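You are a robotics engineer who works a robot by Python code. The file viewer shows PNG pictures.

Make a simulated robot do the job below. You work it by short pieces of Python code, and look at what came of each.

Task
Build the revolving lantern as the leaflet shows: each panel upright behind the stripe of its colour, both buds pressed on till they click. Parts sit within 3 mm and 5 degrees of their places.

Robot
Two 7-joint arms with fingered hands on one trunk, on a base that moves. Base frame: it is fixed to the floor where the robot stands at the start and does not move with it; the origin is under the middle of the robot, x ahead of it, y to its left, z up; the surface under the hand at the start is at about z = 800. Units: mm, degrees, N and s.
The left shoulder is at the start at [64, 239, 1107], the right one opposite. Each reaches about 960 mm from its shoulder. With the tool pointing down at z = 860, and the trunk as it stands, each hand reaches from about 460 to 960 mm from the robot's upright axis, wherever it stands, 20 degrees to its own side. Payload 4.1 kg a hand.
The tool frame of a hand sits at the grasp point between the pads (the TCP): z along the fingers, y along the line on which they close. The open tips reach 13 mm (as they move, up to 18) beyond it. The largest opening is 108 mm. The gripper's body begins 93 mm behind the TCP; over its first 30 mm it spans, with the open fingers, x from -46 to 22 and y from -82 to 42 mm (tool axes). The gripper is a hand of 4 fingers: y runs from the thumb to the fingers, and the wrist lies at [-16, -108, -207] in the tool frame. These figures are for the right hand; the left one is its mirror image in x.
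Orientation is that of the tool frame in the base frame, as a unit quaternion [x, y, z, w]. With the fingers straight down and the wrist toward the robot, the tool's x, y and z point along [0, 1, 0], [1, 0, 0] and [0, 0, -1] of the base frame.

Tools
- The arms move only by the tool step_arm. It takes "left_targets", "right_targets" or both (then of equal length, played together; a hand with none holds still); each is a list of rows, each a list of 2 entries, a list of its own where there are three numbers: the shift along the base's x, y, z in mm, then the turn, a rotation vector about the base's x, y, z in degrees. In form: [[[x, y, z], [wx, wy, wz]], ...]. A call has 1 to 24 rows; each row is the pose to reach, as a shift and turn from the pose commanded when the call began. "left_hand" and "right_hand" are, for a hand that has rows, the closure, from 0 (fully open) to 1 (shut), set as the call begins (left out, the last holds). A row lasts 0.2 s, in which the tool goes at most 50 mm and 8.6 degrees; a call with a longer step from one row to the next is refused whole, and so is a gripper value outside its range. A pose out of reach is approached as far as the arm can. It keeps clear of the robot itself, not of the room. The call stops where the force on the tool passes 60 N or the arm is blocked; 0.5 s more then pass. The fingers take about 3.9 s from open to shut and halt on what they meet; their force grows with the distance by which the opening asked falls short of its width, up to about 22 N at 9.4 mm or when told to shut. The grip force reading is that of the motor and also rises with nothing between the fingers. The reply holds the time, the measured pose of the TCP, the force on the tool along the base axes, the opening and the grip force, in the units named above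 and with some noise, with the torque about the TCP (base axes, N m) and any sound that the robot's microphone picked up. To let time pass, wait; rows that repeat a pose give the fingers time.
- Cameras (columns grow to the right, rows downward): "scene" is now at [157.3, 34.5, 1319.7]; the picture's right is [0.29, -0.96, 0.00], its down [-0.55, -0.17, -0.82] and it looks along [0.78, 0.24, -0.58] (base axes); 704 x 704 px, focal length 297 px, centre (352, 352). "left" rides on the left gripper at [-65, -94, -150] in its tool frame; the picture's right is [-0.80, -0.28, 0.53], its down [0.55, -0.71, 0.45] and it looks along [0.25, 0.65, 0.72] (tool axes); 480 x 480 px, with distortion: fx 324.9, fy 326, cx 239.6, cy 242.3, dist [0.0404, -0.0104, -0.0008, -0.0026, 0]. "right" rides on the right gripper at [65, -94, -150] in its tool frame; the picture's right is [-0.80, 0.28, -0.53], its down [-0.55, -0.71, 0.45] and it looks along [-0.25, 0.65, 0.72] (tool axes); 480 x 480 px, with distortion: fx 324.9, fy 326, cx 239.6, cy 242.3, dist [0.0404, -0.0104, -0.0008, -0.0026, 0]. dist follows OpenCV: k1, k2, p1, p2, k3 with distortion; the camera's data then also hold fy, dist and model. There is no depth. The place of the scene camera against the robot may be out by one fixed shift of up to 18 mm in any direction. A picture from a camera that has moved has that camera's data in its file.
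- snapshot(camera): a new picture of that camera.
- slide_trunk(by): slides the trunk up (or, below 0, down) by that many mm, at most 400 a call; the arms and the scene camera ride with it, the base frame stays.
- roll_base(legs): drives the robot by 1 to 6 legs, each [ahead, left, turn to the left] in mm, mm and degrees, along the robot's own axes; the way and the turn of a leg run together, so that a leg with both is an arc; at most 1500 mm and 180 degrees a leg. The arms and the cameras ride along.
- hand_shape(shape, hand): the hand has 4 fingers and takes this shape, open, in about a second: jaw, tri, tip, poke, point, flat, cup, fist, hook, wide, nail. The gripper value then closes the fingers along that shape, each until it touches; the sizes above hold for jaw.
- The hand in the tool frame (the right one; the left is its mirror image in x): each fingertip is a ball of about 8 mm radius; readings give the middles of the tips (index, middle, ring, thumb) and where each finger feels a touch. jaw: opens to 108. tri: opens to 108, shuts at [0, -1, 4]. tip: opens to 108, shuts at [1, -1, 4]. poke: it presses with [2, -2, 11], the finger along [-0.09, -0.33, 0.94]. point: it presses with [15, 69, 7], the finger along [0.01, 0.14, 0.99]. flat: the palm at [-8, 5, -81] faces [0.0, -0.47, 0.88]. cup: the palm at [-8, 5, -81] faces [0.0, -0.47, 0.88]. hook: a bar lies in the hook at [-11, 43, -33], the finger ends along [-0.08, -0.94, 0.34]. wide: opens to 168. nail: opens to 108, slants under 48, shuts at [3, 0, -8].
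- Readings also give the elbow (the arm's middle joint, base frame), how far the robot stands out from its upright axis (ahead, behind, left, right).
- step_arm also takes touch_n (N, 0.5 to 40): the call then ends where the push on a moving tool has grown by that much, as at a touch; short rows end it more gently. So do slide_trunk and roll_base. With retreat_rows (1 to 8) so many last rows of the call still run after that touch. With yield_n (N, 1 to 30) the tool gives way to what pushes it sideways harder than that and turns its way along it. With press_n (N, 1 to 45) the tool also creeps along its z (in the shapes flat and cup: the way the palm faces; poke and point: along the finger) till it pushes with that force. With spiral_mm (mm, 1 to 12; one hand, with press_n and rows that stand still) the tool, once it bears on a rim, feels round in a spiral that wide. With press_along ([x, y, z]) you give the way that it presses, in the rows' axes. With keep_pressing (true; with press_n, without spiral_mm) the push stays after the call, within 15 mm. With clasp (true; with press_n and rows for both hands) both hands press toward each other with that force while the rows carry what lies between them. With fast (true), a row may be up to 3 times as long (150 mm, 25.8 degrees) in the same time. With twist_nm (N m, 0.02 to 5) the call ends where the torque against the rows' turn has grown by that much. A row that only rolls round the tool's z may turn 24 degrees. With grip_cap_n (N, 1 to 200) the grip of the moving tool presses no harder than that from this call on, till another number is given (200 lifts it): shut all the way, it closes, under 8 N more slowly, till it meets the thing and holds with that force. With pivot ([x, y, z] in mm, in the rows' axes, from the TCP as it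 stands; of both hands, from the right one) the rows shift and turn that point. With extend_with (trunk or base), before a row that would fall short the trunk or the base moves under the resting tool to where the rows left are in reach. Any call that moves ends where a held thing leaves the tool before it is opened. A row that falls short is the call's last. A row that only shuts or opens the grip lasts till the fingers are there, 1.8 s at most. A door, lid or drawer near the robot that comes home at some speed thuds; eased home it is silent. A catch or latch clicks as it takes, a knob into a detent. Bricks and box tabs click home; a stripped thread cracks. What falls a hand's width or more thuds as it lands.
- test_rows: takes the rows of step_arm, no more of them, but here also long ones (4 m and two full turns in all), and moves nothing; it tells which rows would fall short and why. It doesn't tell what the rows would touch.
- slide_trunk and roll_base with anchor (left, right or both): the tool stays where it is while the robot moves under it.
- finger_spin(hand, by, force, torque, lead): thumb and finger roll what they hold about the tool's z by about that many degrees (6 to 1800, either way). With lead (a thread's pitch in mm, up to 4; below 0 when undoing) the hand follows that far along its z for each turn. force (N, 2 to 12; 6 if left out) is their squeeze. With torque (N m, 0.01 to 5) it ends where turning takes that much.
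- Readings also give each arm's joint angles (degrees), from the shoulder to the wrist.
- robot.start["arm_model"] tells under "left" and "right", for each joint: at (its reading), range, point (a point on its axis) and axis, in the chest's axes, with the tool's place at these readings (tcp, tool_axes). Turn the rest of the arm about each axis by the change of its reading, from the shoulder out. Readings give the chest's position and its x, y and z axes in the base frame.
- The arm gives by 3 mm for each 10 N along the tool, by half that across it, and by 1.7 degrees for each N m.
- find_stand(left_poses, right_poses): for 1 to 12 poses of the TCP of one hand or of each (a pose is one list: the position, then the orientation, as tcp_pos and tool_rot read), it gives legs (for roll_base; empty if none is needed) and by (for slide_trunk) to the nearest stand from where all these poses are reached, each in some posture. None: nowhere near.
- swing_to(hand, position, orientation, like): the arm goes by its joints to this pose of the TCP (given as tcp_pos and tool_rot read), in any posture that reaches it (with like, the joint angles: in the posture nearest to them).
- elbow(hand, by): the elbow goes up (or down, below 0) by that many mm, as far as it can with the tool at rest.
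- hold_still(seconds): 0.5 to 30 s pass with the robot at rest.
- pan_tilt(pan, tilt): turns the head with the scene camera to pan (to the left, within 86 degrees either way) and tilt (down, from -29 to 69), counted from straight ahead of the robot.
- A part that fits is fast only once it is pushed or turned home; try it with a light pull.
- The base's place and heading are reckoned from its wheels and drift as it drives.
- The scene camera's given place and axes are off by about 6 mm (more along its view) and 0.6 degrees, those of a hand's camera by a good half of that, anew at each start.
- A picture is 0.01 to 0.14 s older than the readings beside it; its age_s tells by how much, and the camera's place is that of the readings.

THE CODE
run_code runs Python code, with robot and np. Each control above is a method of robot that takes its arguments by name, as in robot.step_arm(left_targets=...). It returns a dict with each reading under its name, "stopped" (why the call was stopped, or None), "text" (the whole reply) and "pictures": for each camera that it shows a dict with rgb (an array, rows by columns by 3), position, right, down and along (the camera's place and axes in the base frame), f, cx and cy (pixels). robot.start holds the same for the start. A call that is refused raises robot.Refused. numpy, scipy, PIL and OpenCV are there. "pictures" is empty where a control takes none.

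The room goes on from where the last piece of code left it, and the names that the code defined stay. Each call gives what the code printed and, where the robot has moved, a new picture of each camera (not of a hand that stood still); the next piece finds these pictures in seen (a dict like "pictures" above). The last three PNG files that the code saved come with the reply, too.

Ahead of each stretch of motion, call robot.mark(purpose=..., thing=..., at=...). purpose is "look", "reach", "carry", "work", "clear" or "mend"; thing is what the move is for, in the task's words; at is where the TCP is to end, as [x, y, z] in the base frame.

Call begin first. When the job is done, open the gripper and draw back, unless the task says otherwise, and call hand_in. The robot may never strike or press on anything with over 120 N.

Request:
begin()

```text
The code runs in /workdir/runs/start0.
time_s: 0.0
left_tcp_pos: [414.0, 533.8, 1089.7]
left_tool_rot: [0.707, 0.707, 0.0, 0.0]
left_contact_force: [0.2, -0.3, -0.2]
left_ft_torque: [-0.01, 0.02, 0.04]
left_gripper_width: 107.4
left_finger_force: 0.1
left_shape: jaw
left_fingertips: [[-8.8, 60.3, 3.4], [9.8, 62.2, 4.5], [28.4, 62.1, -0.3], [7.1, -60.8, 2.0]]
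left_joint angles: [-15.1, 82.5, 54.5, 128.1, 90.6, -93.5, 29.0]
left_elbow: [44.2, 618.9, 1082.6]
right_tcp_pos: [669.8, 73.2, 1141.4]
right_tool_rot: [0.707, 0.707, -0.001, 0.0]
right_contact_force: [0.3, -0.5, -0.3]
right_ft_torque: [0.0, 0.0, 0.0]
right_gripper_width: 107.7
right_finger_force: 0.0
right_shape: jaw
right_fingertips: [[8.7, 61.0, 3.5], [-9.9, 61.9, 3.9], [-27.3, 61.9, -0.7], [-6.8, -60.1, 1.6]]
right_joint angles: [100.4, 28.1, -59.7, 91.7, 66.2, -99.8, 79.6]
right_elbow: [462.5, -249.6, 1223.6]
trunk travel left (down, up): [-613.0, 327.0]
robot x, y, heading: [-0.6, -2.6, 0.3]
stands out: [753.0, 289.0, 694.0, 320.0]
chest position: [3.6, 2.4, 1105.6]
chest axes: [[1.0, 0.0, -0.0033], [0.0, 1.0, -0.0023], [0.0033, 0.0023, 1.0]]
head pan, tilt: [17.0, 34.9]
at 0 s; pictures: scene, right, left
```

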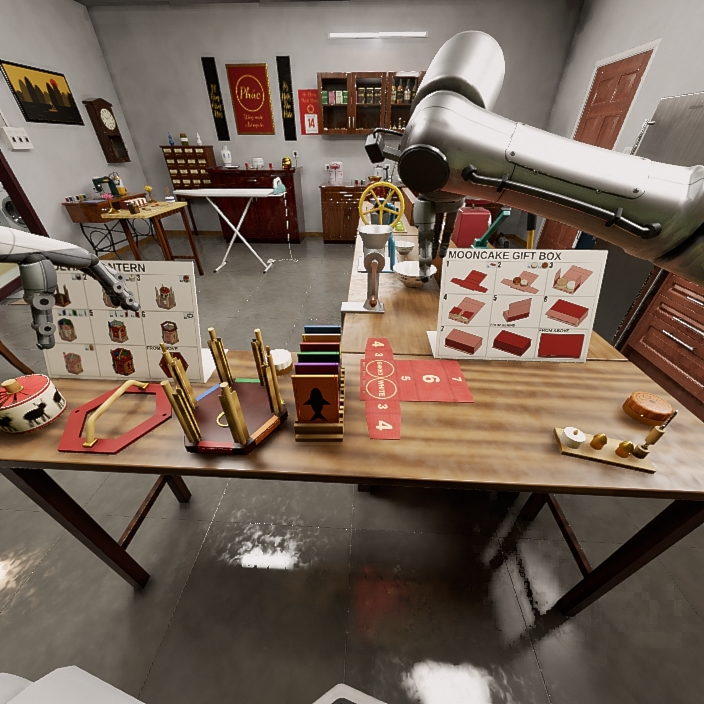

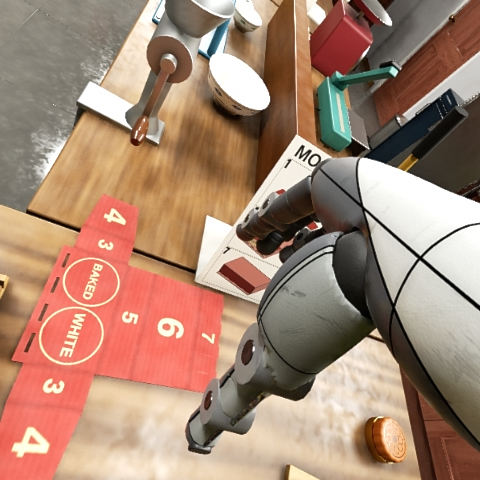

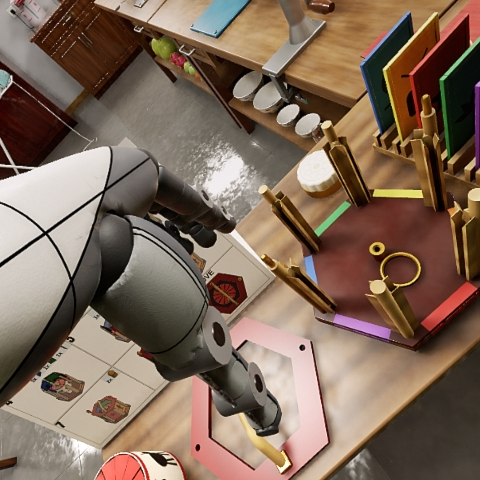

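```python
from PIL import Image
import cv2, os
print(robot.start.keys())
P=robot.start['pictures']
for k,v in P.items():
    print(k,{a:(b if a!='rgb' else b.shape) for a,b in v.items()})
def crop(pic,box,scale,name):
    im=Image.fromarray(pic['rgb'] if isinstance(pic,dict) else pic).crop(box)
    im=im.resize((int(im.width*scale),int(im.height*scale)),Image.LANCZOS)
    im.save(name)
crop(P['scene'],(30,240,230,400),5,'a.png')
crop(P['scene'],(0,300,360,480),3,'b.png')
crop(P['scene'],(520,370,704,490),5,'c.png')
print(robot.start['arm_model'])
```

```text
dict_keys(['stopped', 'text', 'time_s', 'left_tcp_pos', 'left_tool_rot', 'left_contact_force', 'left_ft_torque', 'left_gripper_width', 'left_finger_force', 'left_shape', 'left_fingertips', 'left_joint angles', 'left_elbow', 'right_tcp_pos', 'right_tool_rot', 'right_contact_force', 'right_ft_torque', 'right_gripper_width', 'right_finger_force', 'right_shape', 'right_fingertips', 'right_joint angles', 'right_elbow', 'trunk travel left (down, up)', 'robot x, y, heading', 'stands out', 'chest position', 'chest axes', 'head pan, tilt', 'pictures', 'arm_model'])
scene {'position': array([ 157.3,   34.5, 1319.7]), 'right': array([ 0.2928, -0.9562,  0.0012]), 'down': array([-0.5503, -0.1696, -0.8176]), 'along': array([ 0.782 ,  0.2387, -0.5758]), 'f': 297.0, 'cx': 352.0, 'cy': 352.0, 'age_s': 0.02, 'rgb': (704, 704, 3)}
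right {'position': array([ 577.4,  139.4, 1292.7]), 'right': array([ 0.2841, -0.7969,  0.5332]), 'down': array([-0.7061, -0.5502, -0.446 ]), 'along': array([ 0.6487, -0.2498, -0.7189]), 'f': 324.9, 'cx': 239.6, 'cy': 242.3, 'fy': 326.0, 'dist': array([ 0.0404, -0.0104, -0.0008, -0.0026,  0.    ]), 'model': 'radial', 'age_s': 0.043, 'rgb': (480, 480, 3)}
left {'position': array([ 318.8,  466.5, 1241.1]), 'right': array([-0.2825, -0.7989, -0.531 ]), 'down': array([-0.7074,  0.5474, -0.4472]), 'along': array([ 0.6479,  0.2493, -0.7198]), 'f': 324.9, 'cx': 239.6, 'cy': 242.3, 'fy': 326.0, 'dist': array([ 0.0404, -0.0104, -0.0008, -0.0026,  0.    ]), 'model': 'radial', 'age_s': 0.032, 'rgb': (480, 480, 3)}
{'left': {'at': [-15.08, 82.46, 54.51, 128.12, 90.6, -93.49, 28.98], 'range': [[-66.0, 170.0], [-23.0, 147.0], [-147.0, 147.0], [2.0, 144.0], [-164.0, 164.0], [-115.0, 115.0], [-172.0, 172.0]], 'point': [[66.4, 163.1, 0.9], [60.7, 236.5, 1.8], [48.3, 349.9, -11.5], [42.9, 619.5, -22.2], [124.3, 595.8, 48.2], [297.0, 543.7, 196.9], [330.4, 543.9, 153.1]], 'axis': [[0.001, -0.9547, -0.2977], [0.9664, 0.0774, -0.2452], [0.1084, -0.9874, 0.1155], [0.6515, -0.0172, -0.7585], [-0.6577, 0.4856, -0.5759], [-0.3851, -0.8738, -0.2971], [-0.6062, -0.0033, 0.7953]], 'slides': [False, False, False, False, False, False, False], 'tcp': [406.4, 528.3, -9.6], 'tool_axes': [[-0.0003, 1.0, 0.0039], [1.0, 0.0003, 0.0055], [0.0055, 0.0039, -1.0]]}, 'right': {'at': [100.43, 28.14, -59.72, 91.74, 66.21, -99.78, 79.56], 'range': [[-66.0, 170.0], [-23.0, 147.0], [-147.0, 147.0], [2.0, 144.0], [-164.0, 164.0], [-115.0, 115.0], [-172.0, 172.0]], 'point': [[66.4, -168.2, 0.1], [87.7, -234.3, 24.6], [198.5, -249.1, 50.9], [459.3, -253.4, 120.2], [494.0, -154.2, 153.8], [553.9, 51.1, 248.0], [587.2, 51.2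, 204.2]], 'axis': [[-0.001, -0.956, 0.2933], [0.1842, -0.2885, -0.9396], [0.9648, -0.1294, 0.2288], [-0.2536, -0.2292, 0.9398], [0.0398, 0.9682, 0.2469], [0.7821, -0.184, 0.5954], [0.6061, 0.0025, -0.7954]], 'slides': [False, False, False, False, False, False, False], 'tcp': [663.2, 68.0, 41.7], 'tool_axes': [[0.0007, 1.0, 0.0036], [1.0, -0.0007, 0.0054], [0.0054, 0.0036, -1.0]]}}
at 0 s; pictures: a.png, b.png, c.png
```

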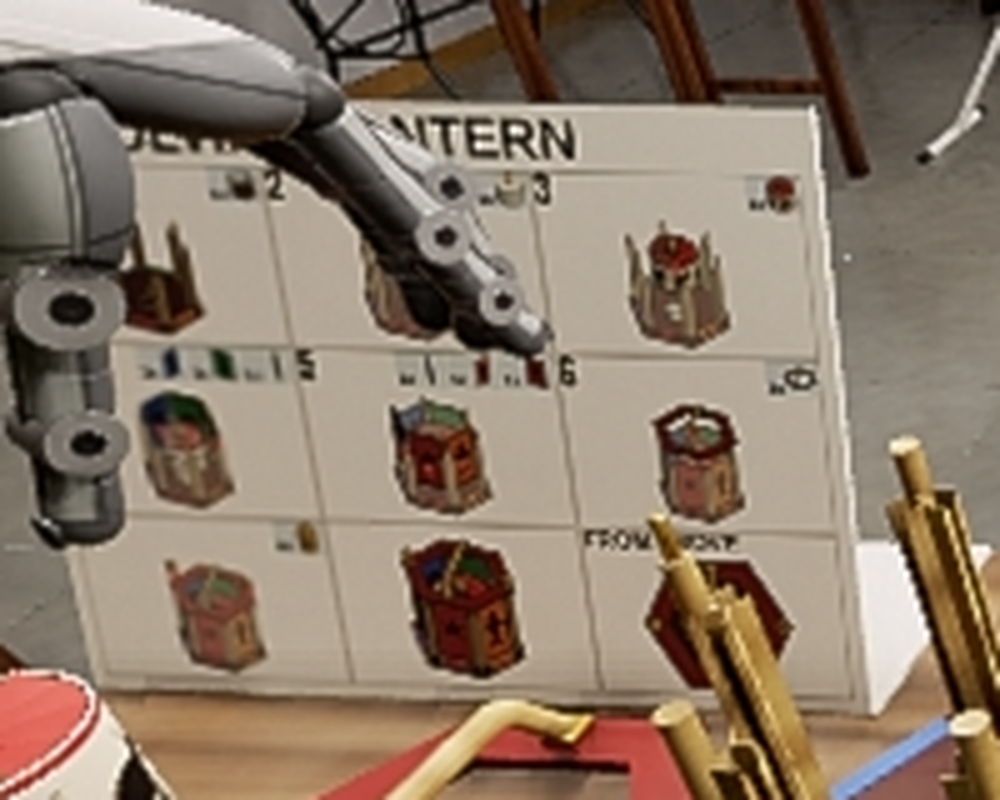

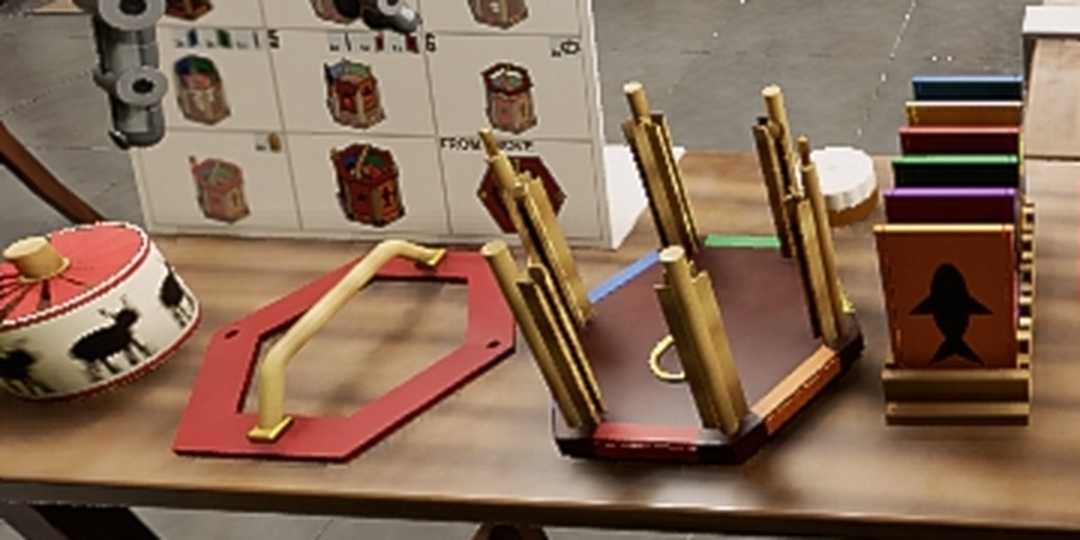

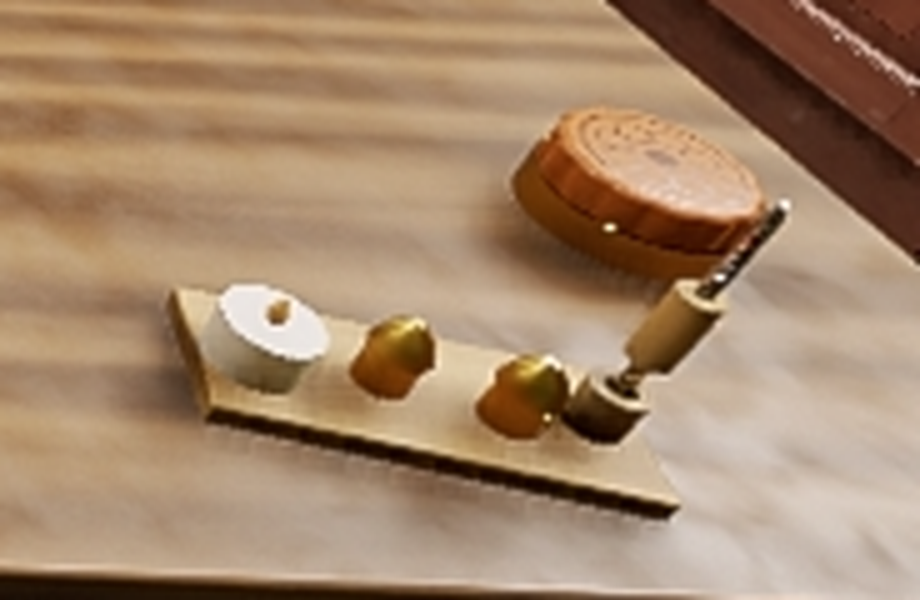

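```python
def ray(pic,u,v):
    if 'dist' in pic:
        K=np.array([[pic['f'],0,pic['cx']],[0,pic['fy'],pic['cy']],[0,0,1]])
        x,y=cv2.undistortPoints(np.array([[[u,v]]],float),K,np.array(pic['dist']))[0,0]
    else:
        x=(u-pic['cx'])/pic['f'];y=(v-pic['cy'])/pic['f']
    d=x*np.array(pic['right'])+y*np.array(pic['down'])+np.array(pic['along'])
    return np.array(pic['position'],float),d/np.linalg.norm(d)
def onz(pic,u,v,z):
    o,d=ray(pic,u,v);return o+d*(z-o[2])/d[2]
def proj(pic,p):
    p=np.atleast_2d(np.array(p,float))-pic['position']
    z=p@pic['along'];x=p@pic['right']/z;y=p@pic['down']/z
    if 'dist' in pic:
        k1,k2,p1,p2,k3=pic['dist'];r2=x*x+y*y;s=1+k1*r2+k2*r2*r2+k3*r2**3
        x,y=x*s+2*p1*x*y+p2*(r2+2*x*x),y*s+p1*(r2+2*y*y)+2*p2*x*y
    return np.squeeze(np.stack([pic['cx']+pic['f']*x,pic['cy']+pic.get('fy',pic['f'])*y],-1))
def tri(obs):
    A=np.zeros((3,3));b=np.zeros(3);rs=[]
    for pic,u,v in obs:
        o,d=ray(pic,u,v);M=np.eye(3)-np.outer(d,d);A+=M;b+=M@o;rs.append((o,M))
    p=np.linalg.solve(A,b)
    return p,[round(float(np.linalg.norm(M@(p-o))),1) for o,M in rs]
np.set_printoptions(precision=1,suppress=True)
S0=P['scene'];L0=P['left'];R0=P['right']
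for n,(u,v) in dict(candle=(572,443),bud1=(597,447),bud2=(623,454),sp=(641,455),rackFL=(295,441),rackFR=(343,441),baseFL=(186,452),baseFR=(247,455),drum=(30,420),ringFL=(58,451),ringFR=(116,453),edgeL=(0,462),edgeR=(704,492),leafL=(50,377),leafR=(204,382)).items():
    print(n,onz(S0,u,v,800))
crop(L0,(240,0,480,360),3,'a.png')
crop(L0,(0,220,340,480),3,'b.png')
```

```text
candle [ 680.1 -293.9  800. ]
bud1 [ 683.9 -341.   800. ]
bud2 [ 679.8 -385.9  800. ]
sp [ 687.8 -420.   800. ]
rackFL [512.3 269.6 800. ]
rackFR [542.4 171.8 800. ]
baseFL [421.5 471.4 800. ]
baseFR [452.1 347.6 800. ]
drum [387.5 875.3 800. ]
ringFL [346.2 725.  800. ]
ringFR [377.5 606.5 800. ]
edgeL [293.8 807.6 800. ]
edgeR [ 628.2 -493.2  800. ]
leafL [509.7 997.5 800. ]
leafR [615.1 585.  800. ]
at 0 s; pictures: a.png, b.png
```

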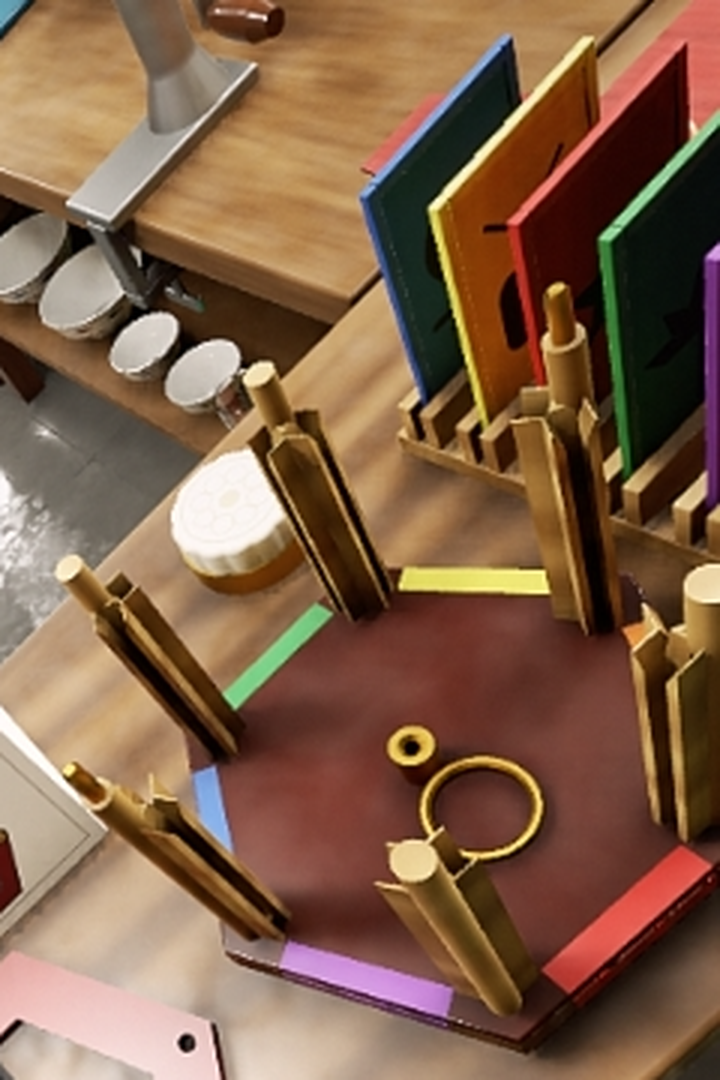

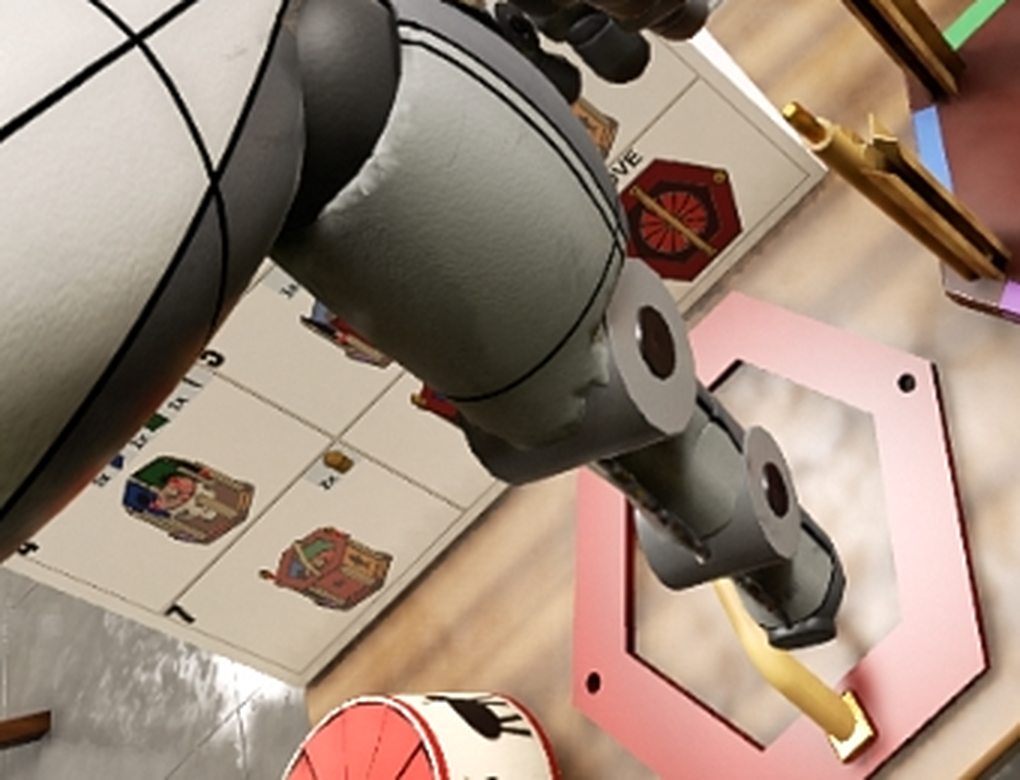

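```python
def c2(x,y,box,s): return (box[0]+(x+.5)/s-.5, box[1]+(y+.5)/s-.5)
bs=(0,300);bl=(240,0)
pairs={'postFL':((494,247),(411,858)),'postFR':((672,254),(709,584)),'pinL':((485,131),(71,769)),'pinR':((804,141),(556,289)),'postBL':((633,88),(69,568)),'postBR':((771,91),(259,374)),
'blueTL':((914,78),(363,197)),'blueTR':((1021,78),(508,37)),'greenTL':((893,159),(604,238)),'redTL':((900,129),(513,223)),'stripeRedL':((596,423),(544,970)),'greenstripeL':((707,235),(224,692))}
for n,(a,b) in pairs.items():
    print(n,*tri([(S0,*c2(*a,bs,3)),(L0,*c2(*b,bl,3))]))
print('hole',*tri([(S0,*c2(494,344,bs,3)),(L0,*c2(907,383,(0,220),3))]))
print('hole',*tri([(S0,*c2(231,333,bs,3)),(L0,*c2(593,682,(0,220),3))]))
print(robot.start['text'])
```

```text
postFL [435.4 462.3 977.9] [2.2, 2.2]
postFR [462.2 361.8 975.1] [2.7, 2.7]
pinL [509.8 533.5 996.9] [2.7, 2.7]
pinR [564.8 331.4 993.1] [3.0, 3.0]
postBL [612.3 506.5 975.1] [3.2, 3.2]
postBR [638.6 405.2 975. ] [3.4, 3.4]
blueTL [710.5 323.5 959.2] [4.3, 4.3]
blueTR [735.1 241.9 959.6] [4.3, 4.3]
greenTL [604.7 291.3 959.6] [3.4, 3.4]
redTL [639.2 302.2 960.1] [4.0, 4.0]
stripeRedL [436.6 444.7 826.9] [0.6, 0.6]
greenstripeL [625.2 489.1 827.9] [1.4, 1.4]
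hole [485.8 588.6 806.2] [1.8, 1.8]
hole [432.7 784.5 812.6] [0.7, 0.7]
time_s: 0.0
left_tcp_pos: [414.0, 533.8, 1089.7]
left_tool_rot: [0.707, 0.707, 0.0, 0.0]
left_contact_force: [0.2, -0.3, -0.2]
left_ft_torque: [-0.01, 0.02, 0.04]
left_gripper_width: 107.4
left_finger_force: 0.1
left_shape: jaw
left_fingertips: [[-8.8, 60.3, 3.4], [9.8, 62.2, 4.5], [28.4, 62.1, -0.3], [7.1, -60.8, 2.0]]
left_joint angles: [-15.1, 82.5, 54.5, 128.1, 90.6, -93.5, 29.0]
left_elbow: [44.2, 618.9, 1082.6]
right_tcp_pos: [669.8, 73.2, 1141.4]
right_tool_rot: [0.707, 0.707, -0.001, 0.0]
right_contact_force: [0.3, -0.5, -0.3]
right_ft_torque: [0.0, 0.0, 0.0]
right_gripper_width: 107.7
right_finger_force: 0.0
right_shape: jaw
right_fingertips: [[8.7, 61.0, 3.5], [-9.9, 61.9, 3.9], [-27.3, 61.9, -0.7], [-6.8, -60.1, 1.6]]
right_joint angles: [100.4, 28.1, -59.7, 91.7, 66.2, -99.8, 79.6]
right_elbow: [462.5, -249.6, 1223.6]
trunk travel left (down, up): [-613.0, 327.0]
robot x, y, heading: [-0.6, -2.6, 0.3]
stands out: [753.0, 289.0, 694.0, 320.0]
chest position: [3.6, 2.4, 1105.6]
chest axes: [[1.0, 0.0, -0.0033], [0.0, 1.0, -0.0023], [0.0033, 0.0023, 1.0]]
head pan, tilt: [17.0, 34.9]
at 0 s; pictures: none, as the robot has not moved
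```

```python
from scipy.spatial.transform import Rotation as Rot
from scipy.optimize import least_squares
AM=robot.start['arm_model']
def fk(hand,q,pts=False):
    m=AM[hand];R=np.eye(3);t=np.zeros(3);ps=[]
    for i in range(7):
        a=np.array(m['axis'][i]);p=np.array(m['point'][i])
        ps.append(R@p+t)
        Ri=cv2.Rodrigues(a/np.linalg.norm(a)*np.radians(q[i]-m['at'][i]))[0]
        t=R@(p-Ri@p)+t;R=R@Ri
    out=(R@np.array(m['tcp'])+t,R@np.array(m['tool_axes']).T)
    return out+(ps,) if pts else out
def Rz(a): return Rot.from_euler('z',a,degrees=True).as_matrix()
def Rx(a): return Rot.from_euler('x',a,degrees=True).as_matrix()
def Ry(a): return Rot.from_euler('y',a,degrees=True).as_matrix()
D0=np.array([[0,1,0],[1,0,0],[0,0,-1.]]).T
def down(yaw,pitch=0,roll=0): return Rz(yaw)@D0@Rx(pitch)@Ry(roll)
def ik(hand,p,R,stand,q0=None):
    x,y,h,cz=stand
    pc=Rz(-h)@(np.array(p)-[x,y,cz]);Rc=Rz(-h)@R
    rg=np.array(AM[hand]['range']);q0=np.array(AM[hand]['at'] if q0 is None else q0,float)
    def f(q):
        a,b=fk(hand,q)
        mg=np.minimum(q-rg[:,0],rg[:,1]-q)
        return np.r_[a-pc,300*cv2.Rodrigues(b@Rc.T)[0].ravel(),0.004*(q-q0),0.03*np.maximum(0,25-mg)]
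    s=least_squares(f,np.clip(q0,rg[:,0]+1,rg[:,1]-1),bounds=(rg[:,0],rg[:,1]),max_nfev=60)
    q=s.x
    return q,np.linalg.norm(s.fun[:6]),np.min(np.minimum(q-rg[:,0],rg[:,1]-q))
H=14.6
for su,sv,cz in [(0,100,1106),(0,100,1206),(40,120,1206)]:
    s=Rz(H)@[su,sv,0];stand=(s[0],s[1],H,cz)
    print('stand',su,sv,cz)
    for hand,n,p,yaws in [('right','spindle',(680,-410,860),[-30,0]),('right','cent',(520,430,840),[45,75]),('right','centHi',(537,433,1060),[45,75]),
        ('left','drum',(400,850,880),[15,45]),('left','centHi',(537,433,1120),[-45,15,75]),('left','front',(450,410,1120),[15]),('left','rackF',(545,235,1100),[15]),('left','rackB',(720,283,950),[15]),('right','rackB',(720,283,950),[15])]:
        for yw in yaws:
            q,e,mg=ik(hand,p,down(yw),stand)
            print('  ',hand,n,yw,q,'err %.1f marg %.0f'%(e,mg))
```

```text
stand 0 100 1106
   right spindle -30 [ 30.8  98.4 -52.3 104.7  53.3 -53.9  82.3] err 0.0 marg 39
   right spindle 0 [  9.2  96.3 -25.5  99.7  71.  -40.6  37.6] err 0.0 marg 44
   right cent 45 [ 78.   15.8 -78.4  94.7  43.1 -70.6  70.6] err 0.0 marg 39
   right cent 75 [ 75.4  18.3 -72.5  92.2  58.1 -57.5  31.7] err 0.0 marg 41
   right centHi 45 [ 99.9  21.9 -69.7  92.   68.4 -75.7  63.9] err 0.0 marg 39
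   right centHi 75 [ 93.5  21.5 -59.3  87.4  78.6 -70.4  25.8] err 0.0 marg 45
   left drum 15 [ 16.5  81.2 -12.7  94.8  74.2 -57.8  14.1] err 0.0 marg 49
   left drum 45 [ 17.2  75.6 -12.6 100.5  49.7 -72.4  51.7] err 0.0 marg 43
   left centHi -45 [ 83.1  67.2 -48.7 104.6 105.9 -74.4   0.2] err 0.0 marg 39
   left centHi 15 [-66.  147.   88.2 111.   83.5 -69.3  71.3] err 3.8 marg 0
   left centHi 75 [-64.9 147.   89.4 115.4  87.2 -96.6 125.7] err 86.4 marg 0
   left front 15 [-34.7 143.8  58.3 127.8  92.3 -57.   80.6] err 0.0 marg 3
   left rackF 15 [-62.6 147.   87.2 128.8  75.4 -60.8  93.9] err 120.3 marg 0
   left rackB 15 [ 77.2  24.6 -58.5  81.9  44.2 -86.4  66.8] err 0.0 marg 29
   right rackB 15 [ 79.1  28.  -62.7  83.7  47.8 -83.5  68.3] err 0.0 marg 31
stand 0 100 1206
   right spindle -30 [ 24.4  89.5 -54.2  98.7  41.5 -49.2  88.3] err 0.0 marg 45
   right spindle 0 [ 21.6  92.3 -52.7  95.1  58.1 -27.2  49.2] err 0.0 marg 49
   right cent 45 [ 70.3  12.3 -84.3  87.4  34.5 -63.3  71.7] err 0.0 marg 35
   right cent 75 [ 67.3  14.5 -76.8  85.3  50.7 -50.9  29.5] err 0.0 marg 38
   right centHi 45 [ 89.7  19.4 -72.8  94.6  56.9 -73.6  67. ] err 0.0 marg 41
   right centHi 75 [ 87.3  21.7 -68.1  91.   71.9 -61.6  29.1] err 0.0 marg 45
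   left drum 15 [ 12.   64.6  -5.   90.2  61.1 -60.4   7.3] err 0.0 marg 54
   left drum 45 [ 12.6  63.6 -11.2  95.3  38.3 -68.3  48.1] err 0.0 marg 47
   left centHi -45 [ 66.3  63.  -41.  111.   93.8 -73.    1.4] err 0.0 marg 33
   left centHi 15 [-66.  147.   72.5 118.3  71.5 -56.3  82.9] err 10.3 marg 0
   left centHi 75 [-66.  147.   78.2 121.3  81.9 -86.2 132.7] err 91.3 marg 0
   left front 15 [-49.4 144.   57.8 134.3  70.4 -54.3  95.1] err 0.0 marg 3
   left rackF 15 [-66.  147.   76.7 133.2  61.8 -53.9 102.1] err 133.1 marg 0
   left rackB 15 [-66.  147.   55.1 120.7  41.8 -31.2 108.2] err 263.3 marg 0
   right rackB 15 [ 74.6  27.4 -72.3  82.1  43.7 -73.9  74. ] err 0.0 marg 41
stand 40 120 1206
   right spindle -30 [ 20.4  95.7 -56.9 101.6  39.6 -42.5  93.1] err 0.0 marg 42
   right spindle 0 [  6.6  95.1 -40.1  97.1  59.4 -24.3  46.7] err 0.0 marg 47
   right cent 45 [ 66.1  15.4 -83.   97.3  29.8 -69.7  73.9] err 0.0 marg 38
   right cent 75 [ 63.3  18.2 -76.3  95.8  44.7 -55.3  34.5] err 0.0 marg 41
   right centHi 45 [ 87.1  22.4 -71.2 105.   54.5 -78.9  71.7] err 0.0 marg 36
   right centHi 75 [ 83.8  25.  -65.9 102.   67.6 -65.8  35.2] err 0.0 marg 42
   left drum 15 [  3.6  62.4   2.5 100.1  57.5 -63.9  10.3] err 0.0 marg 44
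   left drum 45 [  4.9  61.3  -4.3 104.6  35.3 -72.8  49.2] err 0.0 marg 39
   left centHi -45 [ 58.7  57.5 -29.2 119.4  87.9 -82.1   8.7] err 0.0 marg 25
   left centHi 15 [-66.  147.   75.2 124.7  70.1 -61.1  88.7] err 3.8 marg 0
   left centHi 75 [-66.  147.   81.3 126.4  84.4 -89.5 137.3] err 86.9 marg 0
   left front 15 [-48.1 143.9  60.2 141.   70.  -58.2 101.2] err 0.0 marg 3
   left rackF 15 [-66.  147.   79.1 137.6  62.2 -56.5 105.6] err 136.7 marg 0
   left rackB 15 [-66.  147.   56.2 124.3  41.5 -33.5 110.2] err 255.5 marg 0
   right rackB 15 [ 72.2  33.  -72.3  94.1  42.1 -77.8  78.7] err 0.0 marg 37
at 0 s; pictures: none, as the robot has not moved
```

```python
QS=[50,60,-40,110,70,-80,50]
for su,sv,cz in [(0,100,1106),(0,100,1186)]:
    s=Rz(H)@[su,sv,0];stand=(s[0],s[1],H,cz)
    print('stand',su,sv,cz)
    for hand,n,p,yaws in [('left','centHi',(537,433,1120),[-45,15,75]),('left','centLo',(537,433,950),[-45,15,75]),('left','front',(450,410,1120),[15]),('left','rackF',(545,235,1100),[15]),('left','rackB',(720,283,1120),[15]),('right','rackB',(720,283,1120),[15]),('right','rackF',(545,235,1120),[15]),('right','centHi',(537,433,1120),[-45,15,75,135]),('right','blue',(561,520,1120),[75]),('right','green',(625,456,1120),[15]),('right','yellow',(600,368,1120),[-45,135]),('right','purple',(472,498,1120),[135])]:
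        for yw in yaws:
            q,e,mg=ik(hand,p,down(yw),stand,QS)
            print('  ',hand,n,yw,q,'err %.1f marg %.0f'%(e,mg))
```

```text
stand 0 100 1106
   left centHi -45 [ 71.3  56.3 -27.3 104.4  95.4 -90.1   3. ] err 0.0 marg 25
   left centHi 15 [ 84.8  63.5 -52.4 118.7  72.9 -94.1  71.4] err 0.0 marg 21
   left centHi 75 [ 128.7   52.9 -109.   107.9   98.7  -93.   129.1] err 0.0 marg 22
   left centLo -45 [ 56.   58.5 -37.3 112.7  85.2 -72.8   0.1] err 0.0 marg 31
   left centLo 15 [ 58.   54.2 -46.7 124.5  48.5 -94.5  70.7] err 0.0 marg 20
   left centLo 75 [ 105.5   51.4 -102.4  116.    80.3  -93.6  143.6] err 0.0 marg 21
   left front 15 [ 89.3  72.6 -54.3 135.   80.9 -93.3  82.6] err 0.0 marg 9
   left rackF 15 [102.7  44.1 -70.4 117.8  74.2 -93.   95.5] err 0.0 marg 22
   left rackB 15 [ 94.8  27.6 -57.4  74.8  59.4 -91.8  62.3] err 0.0 marg 23
   right rackB 15 [ 94.5  29.1 -57.7  76.   60.2 -91.3  61.4] err 0.0 marg 24
   right rackF 15 [103.4  46.4 -68.6 117.7  76.3 -93.5  92.5] err 0.0 marg 22
   right centHi -45 [ 132.5   -7.  -109.    39.4  118.5 -103.1  118.7] err 0.0 marg 12
   right centHi 15 [108.2  16.  -68.3  83.3  69.6 -94.7  87.5] err 0.0 marg 20
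   right centHi 75 [100.   22.3 -58.2  82.9  85.1 -72.3  23.6] err 0.0 marg 43
   right centHi 135 [108.5   5.9 -48.7  34.1 115.5 -96.4 -59.9] err 0.0 marg 19
   right blue 75 [110.5   8.  -66.6  52.2  96.1 -65.4   9.5] err 0.0 marg 31
   right green 15 [108.7   9.  -69.3  58.3  67.8 -86.4  71.2] err 0.0 marg 29
   right yellow -45 [ 129.3    5.9 -107.8   54.   112.2  -98.8  120.4] err 0.0 marg 16
   right yellow 135 [ 107.2    4.8  -27.2   21.2   93.  -108.   -70.6] err 0.4 marg 7
   right purple 135 [111.7  -2.6 -43.8  30.9 110.6 -93.6 -55.5] err 0.0 marg 20
stand 0 100 1186
   left centHi -45 [ 61.9  55.7 -28.2 109.8  89.6 -84.9   1.9] err 0.0 marg 30
   left centHi 15 [ 73.2  61.  -51.  123.3  62.8 -93.   73.4] err 0.0 marg 21
   left centHi 75 [ 118.3   53.  -105.6  113.4   90.5  -92.7  136.9] err 0.0 marg 22
   left centLo -45 [ 54.2  60.7 -49.2 112.6  81.2 -60.2  -1.1] err 0.0 marg 31
   left centLo 15 [ 57.2  57.2 -60.9 123.4  41.1 -82.6  77.2] err 0.0 marg 21
   left centLo 75 [ 92.6  48.9 -98.6 115.1  70.  -95.9 146.7] err 0.0 marg 19
   left front 15 [ 76.1  69.8 -53.4 140.3  68.4 -93.3  85.6] err 0.0 marg 4
   left rackF 15 [ 93.1  41.6 -72.2 121.6  63.7 -93.6  99. ] err 0.0 marg 21
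   left rackB 15 [ 86.4  26.9 -58.   80.1  52.8 -89.5  65.6] err 0.0 marg 25
   right rackB 15 [ 85.5  27.9 -57.   81.2  52.5 -89.8  64. ] err 0.0 marg 25
   right rackF 15 [ 94.9  44.7 -71.5 122.4  66.5 -92.6  96.8] err 0.0 marg 22
   right centHi -45 [ 126.1   -4.1 -104.1   52.4  110.7  -98.9  130.1] err 0.0 marg 16
   right centHi 15 [101.4  15.2 -72.3  88.5  63.5 -92.2  92.6] err 0.0 marg 23
   right centHi 75 [ 95.6  23.6 -66.2  88.7  81.  -64.   27.5] err 0.0 marg 47
   right centHi 135 [ 97.6   8.2 -49.6  49.1 110.6 -90.1 -55.7] err 0.0 marg 25
   right blue 75 [103.9   9.4 -71.6  61.3  91.  -58.6  15.1] err 0.0 marg 32
   right green 15 [102.1   9.8 -73.5  65.7  63.5 -83.1  77.7] err 0.0 marg 32
   right yellow -45 [ 122.     7.4 -103.8   63.2  104.4  -96.4  129.9] err 0.0 marg 19
   right yellow 135 [ 97.7  13.9 -52.6  43.6 114.9 -94.2 -64.7] err 0.0 marg 21
   right purple 135 [102.4   1.5 -53.8  46.9 113.5 -84.  -51.8] err 0.0 marg 25
at 0 s; pictures: none, as the robot has not moved
```

```python
robot.mark(purpose="look",thing="drum, leaflet and the room to the left",at=list(map(float,robot.start['left_tcp_pos'])))
r=robot.pan_tilt(pan=60,tilt=35)
print(r['text'])
S1=robot.snapshot(camera='scene')['pictures']['scene']
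print({a:b for a,b in S1.items() if a!='rgb'})
```

```text
time_s: 1.5
left_tcp_pos: [413.7, 533.4, 1089.4]
left_tool_rot: [0.707, 0.707, -0.001, 0.0]
left_contact_force: [-0.4, 0.6, -0.6]
left_ft_torque: [0.01, -0.01, 0.0]
left_gripper_width: 107.4
left_finger_force: 0.0
left_shape: jaw
left_fingertips: [[-8.8, 60.3, 3.4], [9.8, 62.2, 4.5], [28.4, 62.1, -0.3], [7.1, -60.8, 2.0]]
left_joint angles: [-15.1, 82.4, 54.5, 128.2, 90.7, -93.5, 29.1]
left_elbow: [44.2, 618.9, 1082.6]
right_tcp_pos: [669.5, 72.8, 1141.4]
right_tool_rot: [0.707, 0.707, -0.001, 0.0]
right_contact_force: [0.6, 0.6, 0.3]
right_ft_torque: [-0.02, -0.01, 0.01]
right_gripper_width: 107.7
right_finger_force: 0.1
right_shape: jaw
right_fingertips: [[8.7, 61.0, 3.5], [-9.9, 61.9, 3.9], [-27.3, 61.9, -0.7], [-6.8, -60.1, 1.6]]
right_joint angles: [100.4, 28.2, -59.7, 91.8, 66.3, -99.9, 79.5]
right_elbow: [462.5, -249.6, 1223.6]
trunk travel left (down, up): [-613.0, 327.0]
robot x, y, heading: [-0.6, -2.6, 0.3]
stands out: [752.0, 289.0, 694.0, 320.0]
chest position: [3.6, 2.5, 1105.6]
chest axes: [[1.0, 0.0, -0.0032], [0.0, 1.0, -0.0023], [0.0032, 0.0023, 1.0]]
head pan, tilt: [60.0, 34.9]
{'position': array([ 108.1,   96.3, 1319.8]), 'right': array([ 0.9, -0.5, -0. ]), 'down': array([-0.3, -0.5, -0.8]), 'along': array([ 0.4,  0.7, -0.6]), 'f': 297.0, 'cx': 352.0, 'cy': 352.0, 'age_s': 0.017}
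at 2 s; pictures: scene
```

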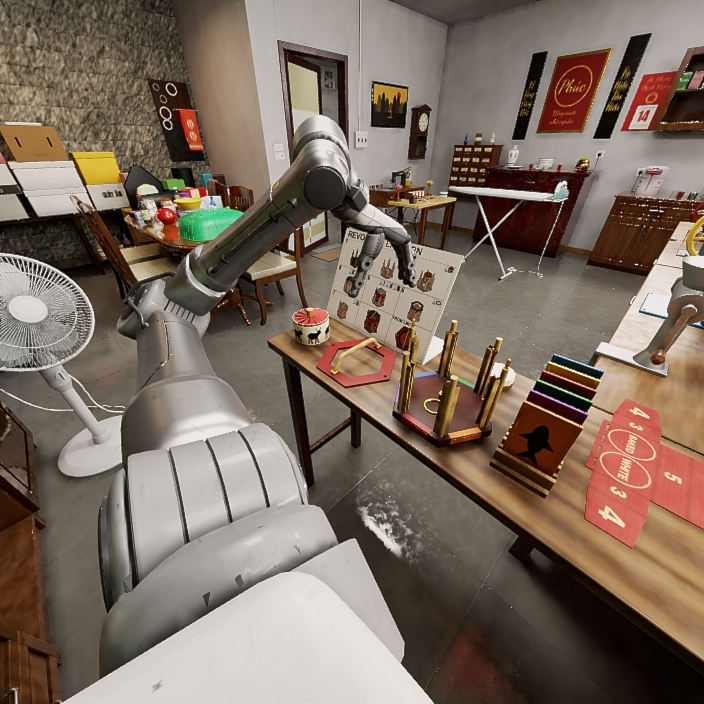

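```python
print('fanbase',onz(S1,102,447,30))
for z in (800,900,1000,1100): print(z,'fanhead',onz(S1,28,313,z),'right rim',onz(S1,95,320,z))
print('cab',onz(S1,40,520,0),onz(S1,45,500,0),onz(S1,35,440,0),onz(S1,60,655,0),onz(S1,60,655,500),onz(S1,45,522,500))
crop(S1,(280,210,480,400),5,'a.png')
```

```text
fanbase [-529.5 1593.8   30. ]
800 fanhead [-447.3 1566.8  800. ] right rim [-223.3 1374.2  800. ]
900 fanhead [-340.5 1283.9  900. ] right rim [-159.6 1128.3  900. ]
1000 fanhead [-233.6 1001.  1000. ] right rim [ -95.8  882.5 1000. ]
1100 fanhead [-126.8  718.1 1100. ] right rim [ -32.   636.7 1100. ]
cab [-738.6 1309.2    0. ] [-740.4 1410.9    0. ] [-864.8 1867.     0. ] [-583.6  745.3    0. ] [-321.6  499.4  500. ] [-405.1  836.4  500. ]
at 2 s; pictures: a.png
```

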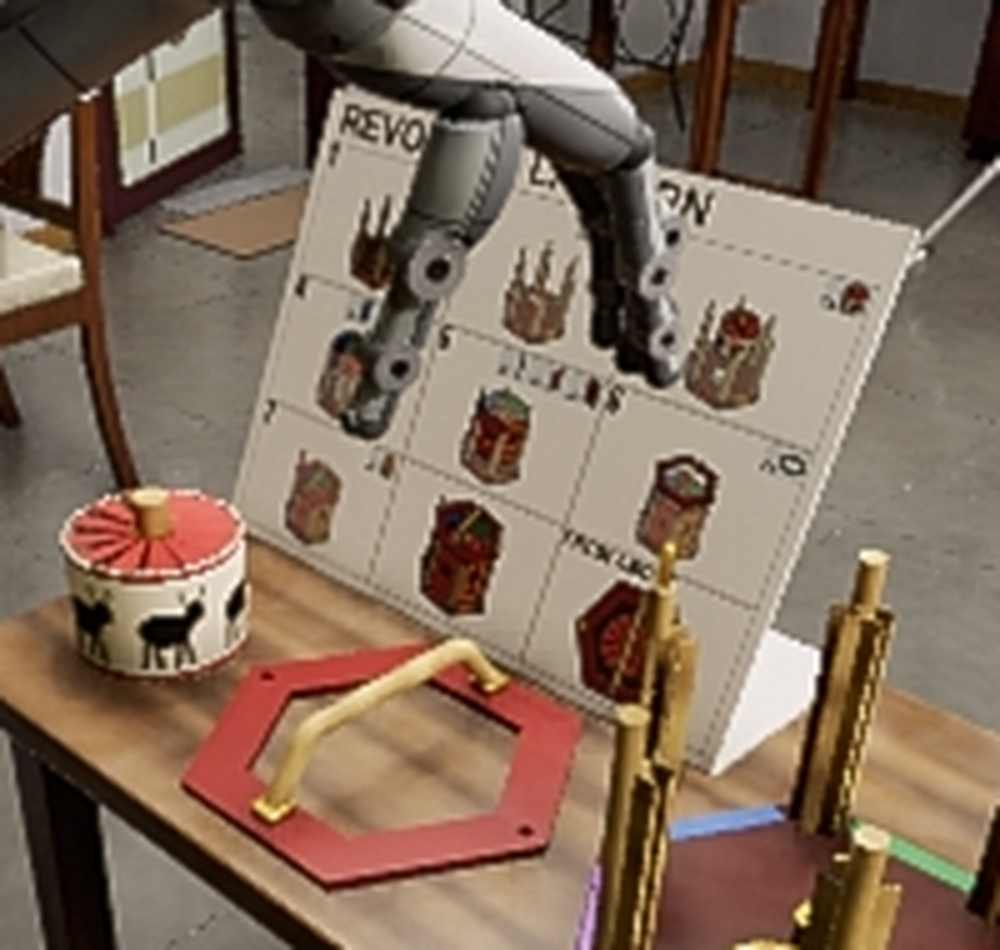

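```python
robot.mark(purpose="reach",thing="lantern parts (working stand at the table)",at=[605,336,1141])
r=robot.roll_base(legs=[[-10,100,14.3]])
print(r['stopped'])
r=robot.pan_tilt(pan=0,tilt=35)
print(r['text'])
def snap(cam,n=1):
    ps=[robot.snapshot(camera=cam)['pictures'][cam] for i in range(n)]
    p=dict(ps[-1])
    if n>1:
        p['rgb']=np.mean([q['rgb'].astype(np.float32) for q in ps],0).round().astype(np.uint8)
        for k in ('position','right','down','along'): p[k]=np.mean([q[k] for q in ps],0)
    return p
S2=snap('scene',6);L2=snap('left',4);R2=snap('right',4)
crop(S2,(0,230,250,400),5,'a.png');crop(L2,(0,0,480,480),2,'b.png');crop(R2,(0,0,480,480),2,'c.png')
```

```text
None
time_s: 5.1
left_tcp_pos: [248.1, 718.2, 1090.0]
left_tool_rot: [0.614, 0.789, -0.001, 0.0]
left_contact_force: [0.4, 0.5, 1.0]
left_ft_torque: [0.01, 0.0, 0.03]
left_gripper_width: 107.7
left_finger_force: 0.0
left_shape: jaw
left_fingertips: [[-8.8, 60.3, 3.4], [9.8, 62.2, 4.5], [28.4, 62.1, -0.3], [7.1, -60.8, 2.0]]
left_joint angles: [-15.0, 82.5, 54.4, 128.0, 90.7, -93.5, 29.0]
left_elbow: [-128.8, 712.7, 1081.5]
right_tcp_pos: [610.2, 334.1, 1143.1]
right_tool_rot: [0.614, 0.79, -0.001, 0.0]
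right_contact_force: [0.6, -0.2, 0.3]
right_ft_torque: [0.04, 0.01, 0.0]
right_gripper_width: 107.7
right_finger_force: 0.2
right_shape: jaw
right_fingertips: [[8.7, 61.0, 3.5], [-9.9, 61.9, 3.9], [-27.3, 61.9, -0.7], [-6.8, -60.1, 1.6]]
right_joint angles: [100.4, 28.2, -59.7, 91.7, 66.3, -99.8, 79.5]
right_elbow: [491.5, -30.7, 1227.5]
trunk travel left (down, up): [-613.0, 327.0]
robot x, y, heading: [-20.7, 99.2, 14.3]
stands out: [753.0, 289.0, 694.0, 320.0]
chest position: [-19.9, 101.3, 1104.5]
chest axes: [[0.9689, 0.2474, -0.0033], [-0.2474, 0.9689, -0.0023], [0.0026, 0.003, 1.0]]
head pan, tilt: [0.0, 34.9]
at 5 s; pictures: scene, right, left, a.png, b.png, c.png
```

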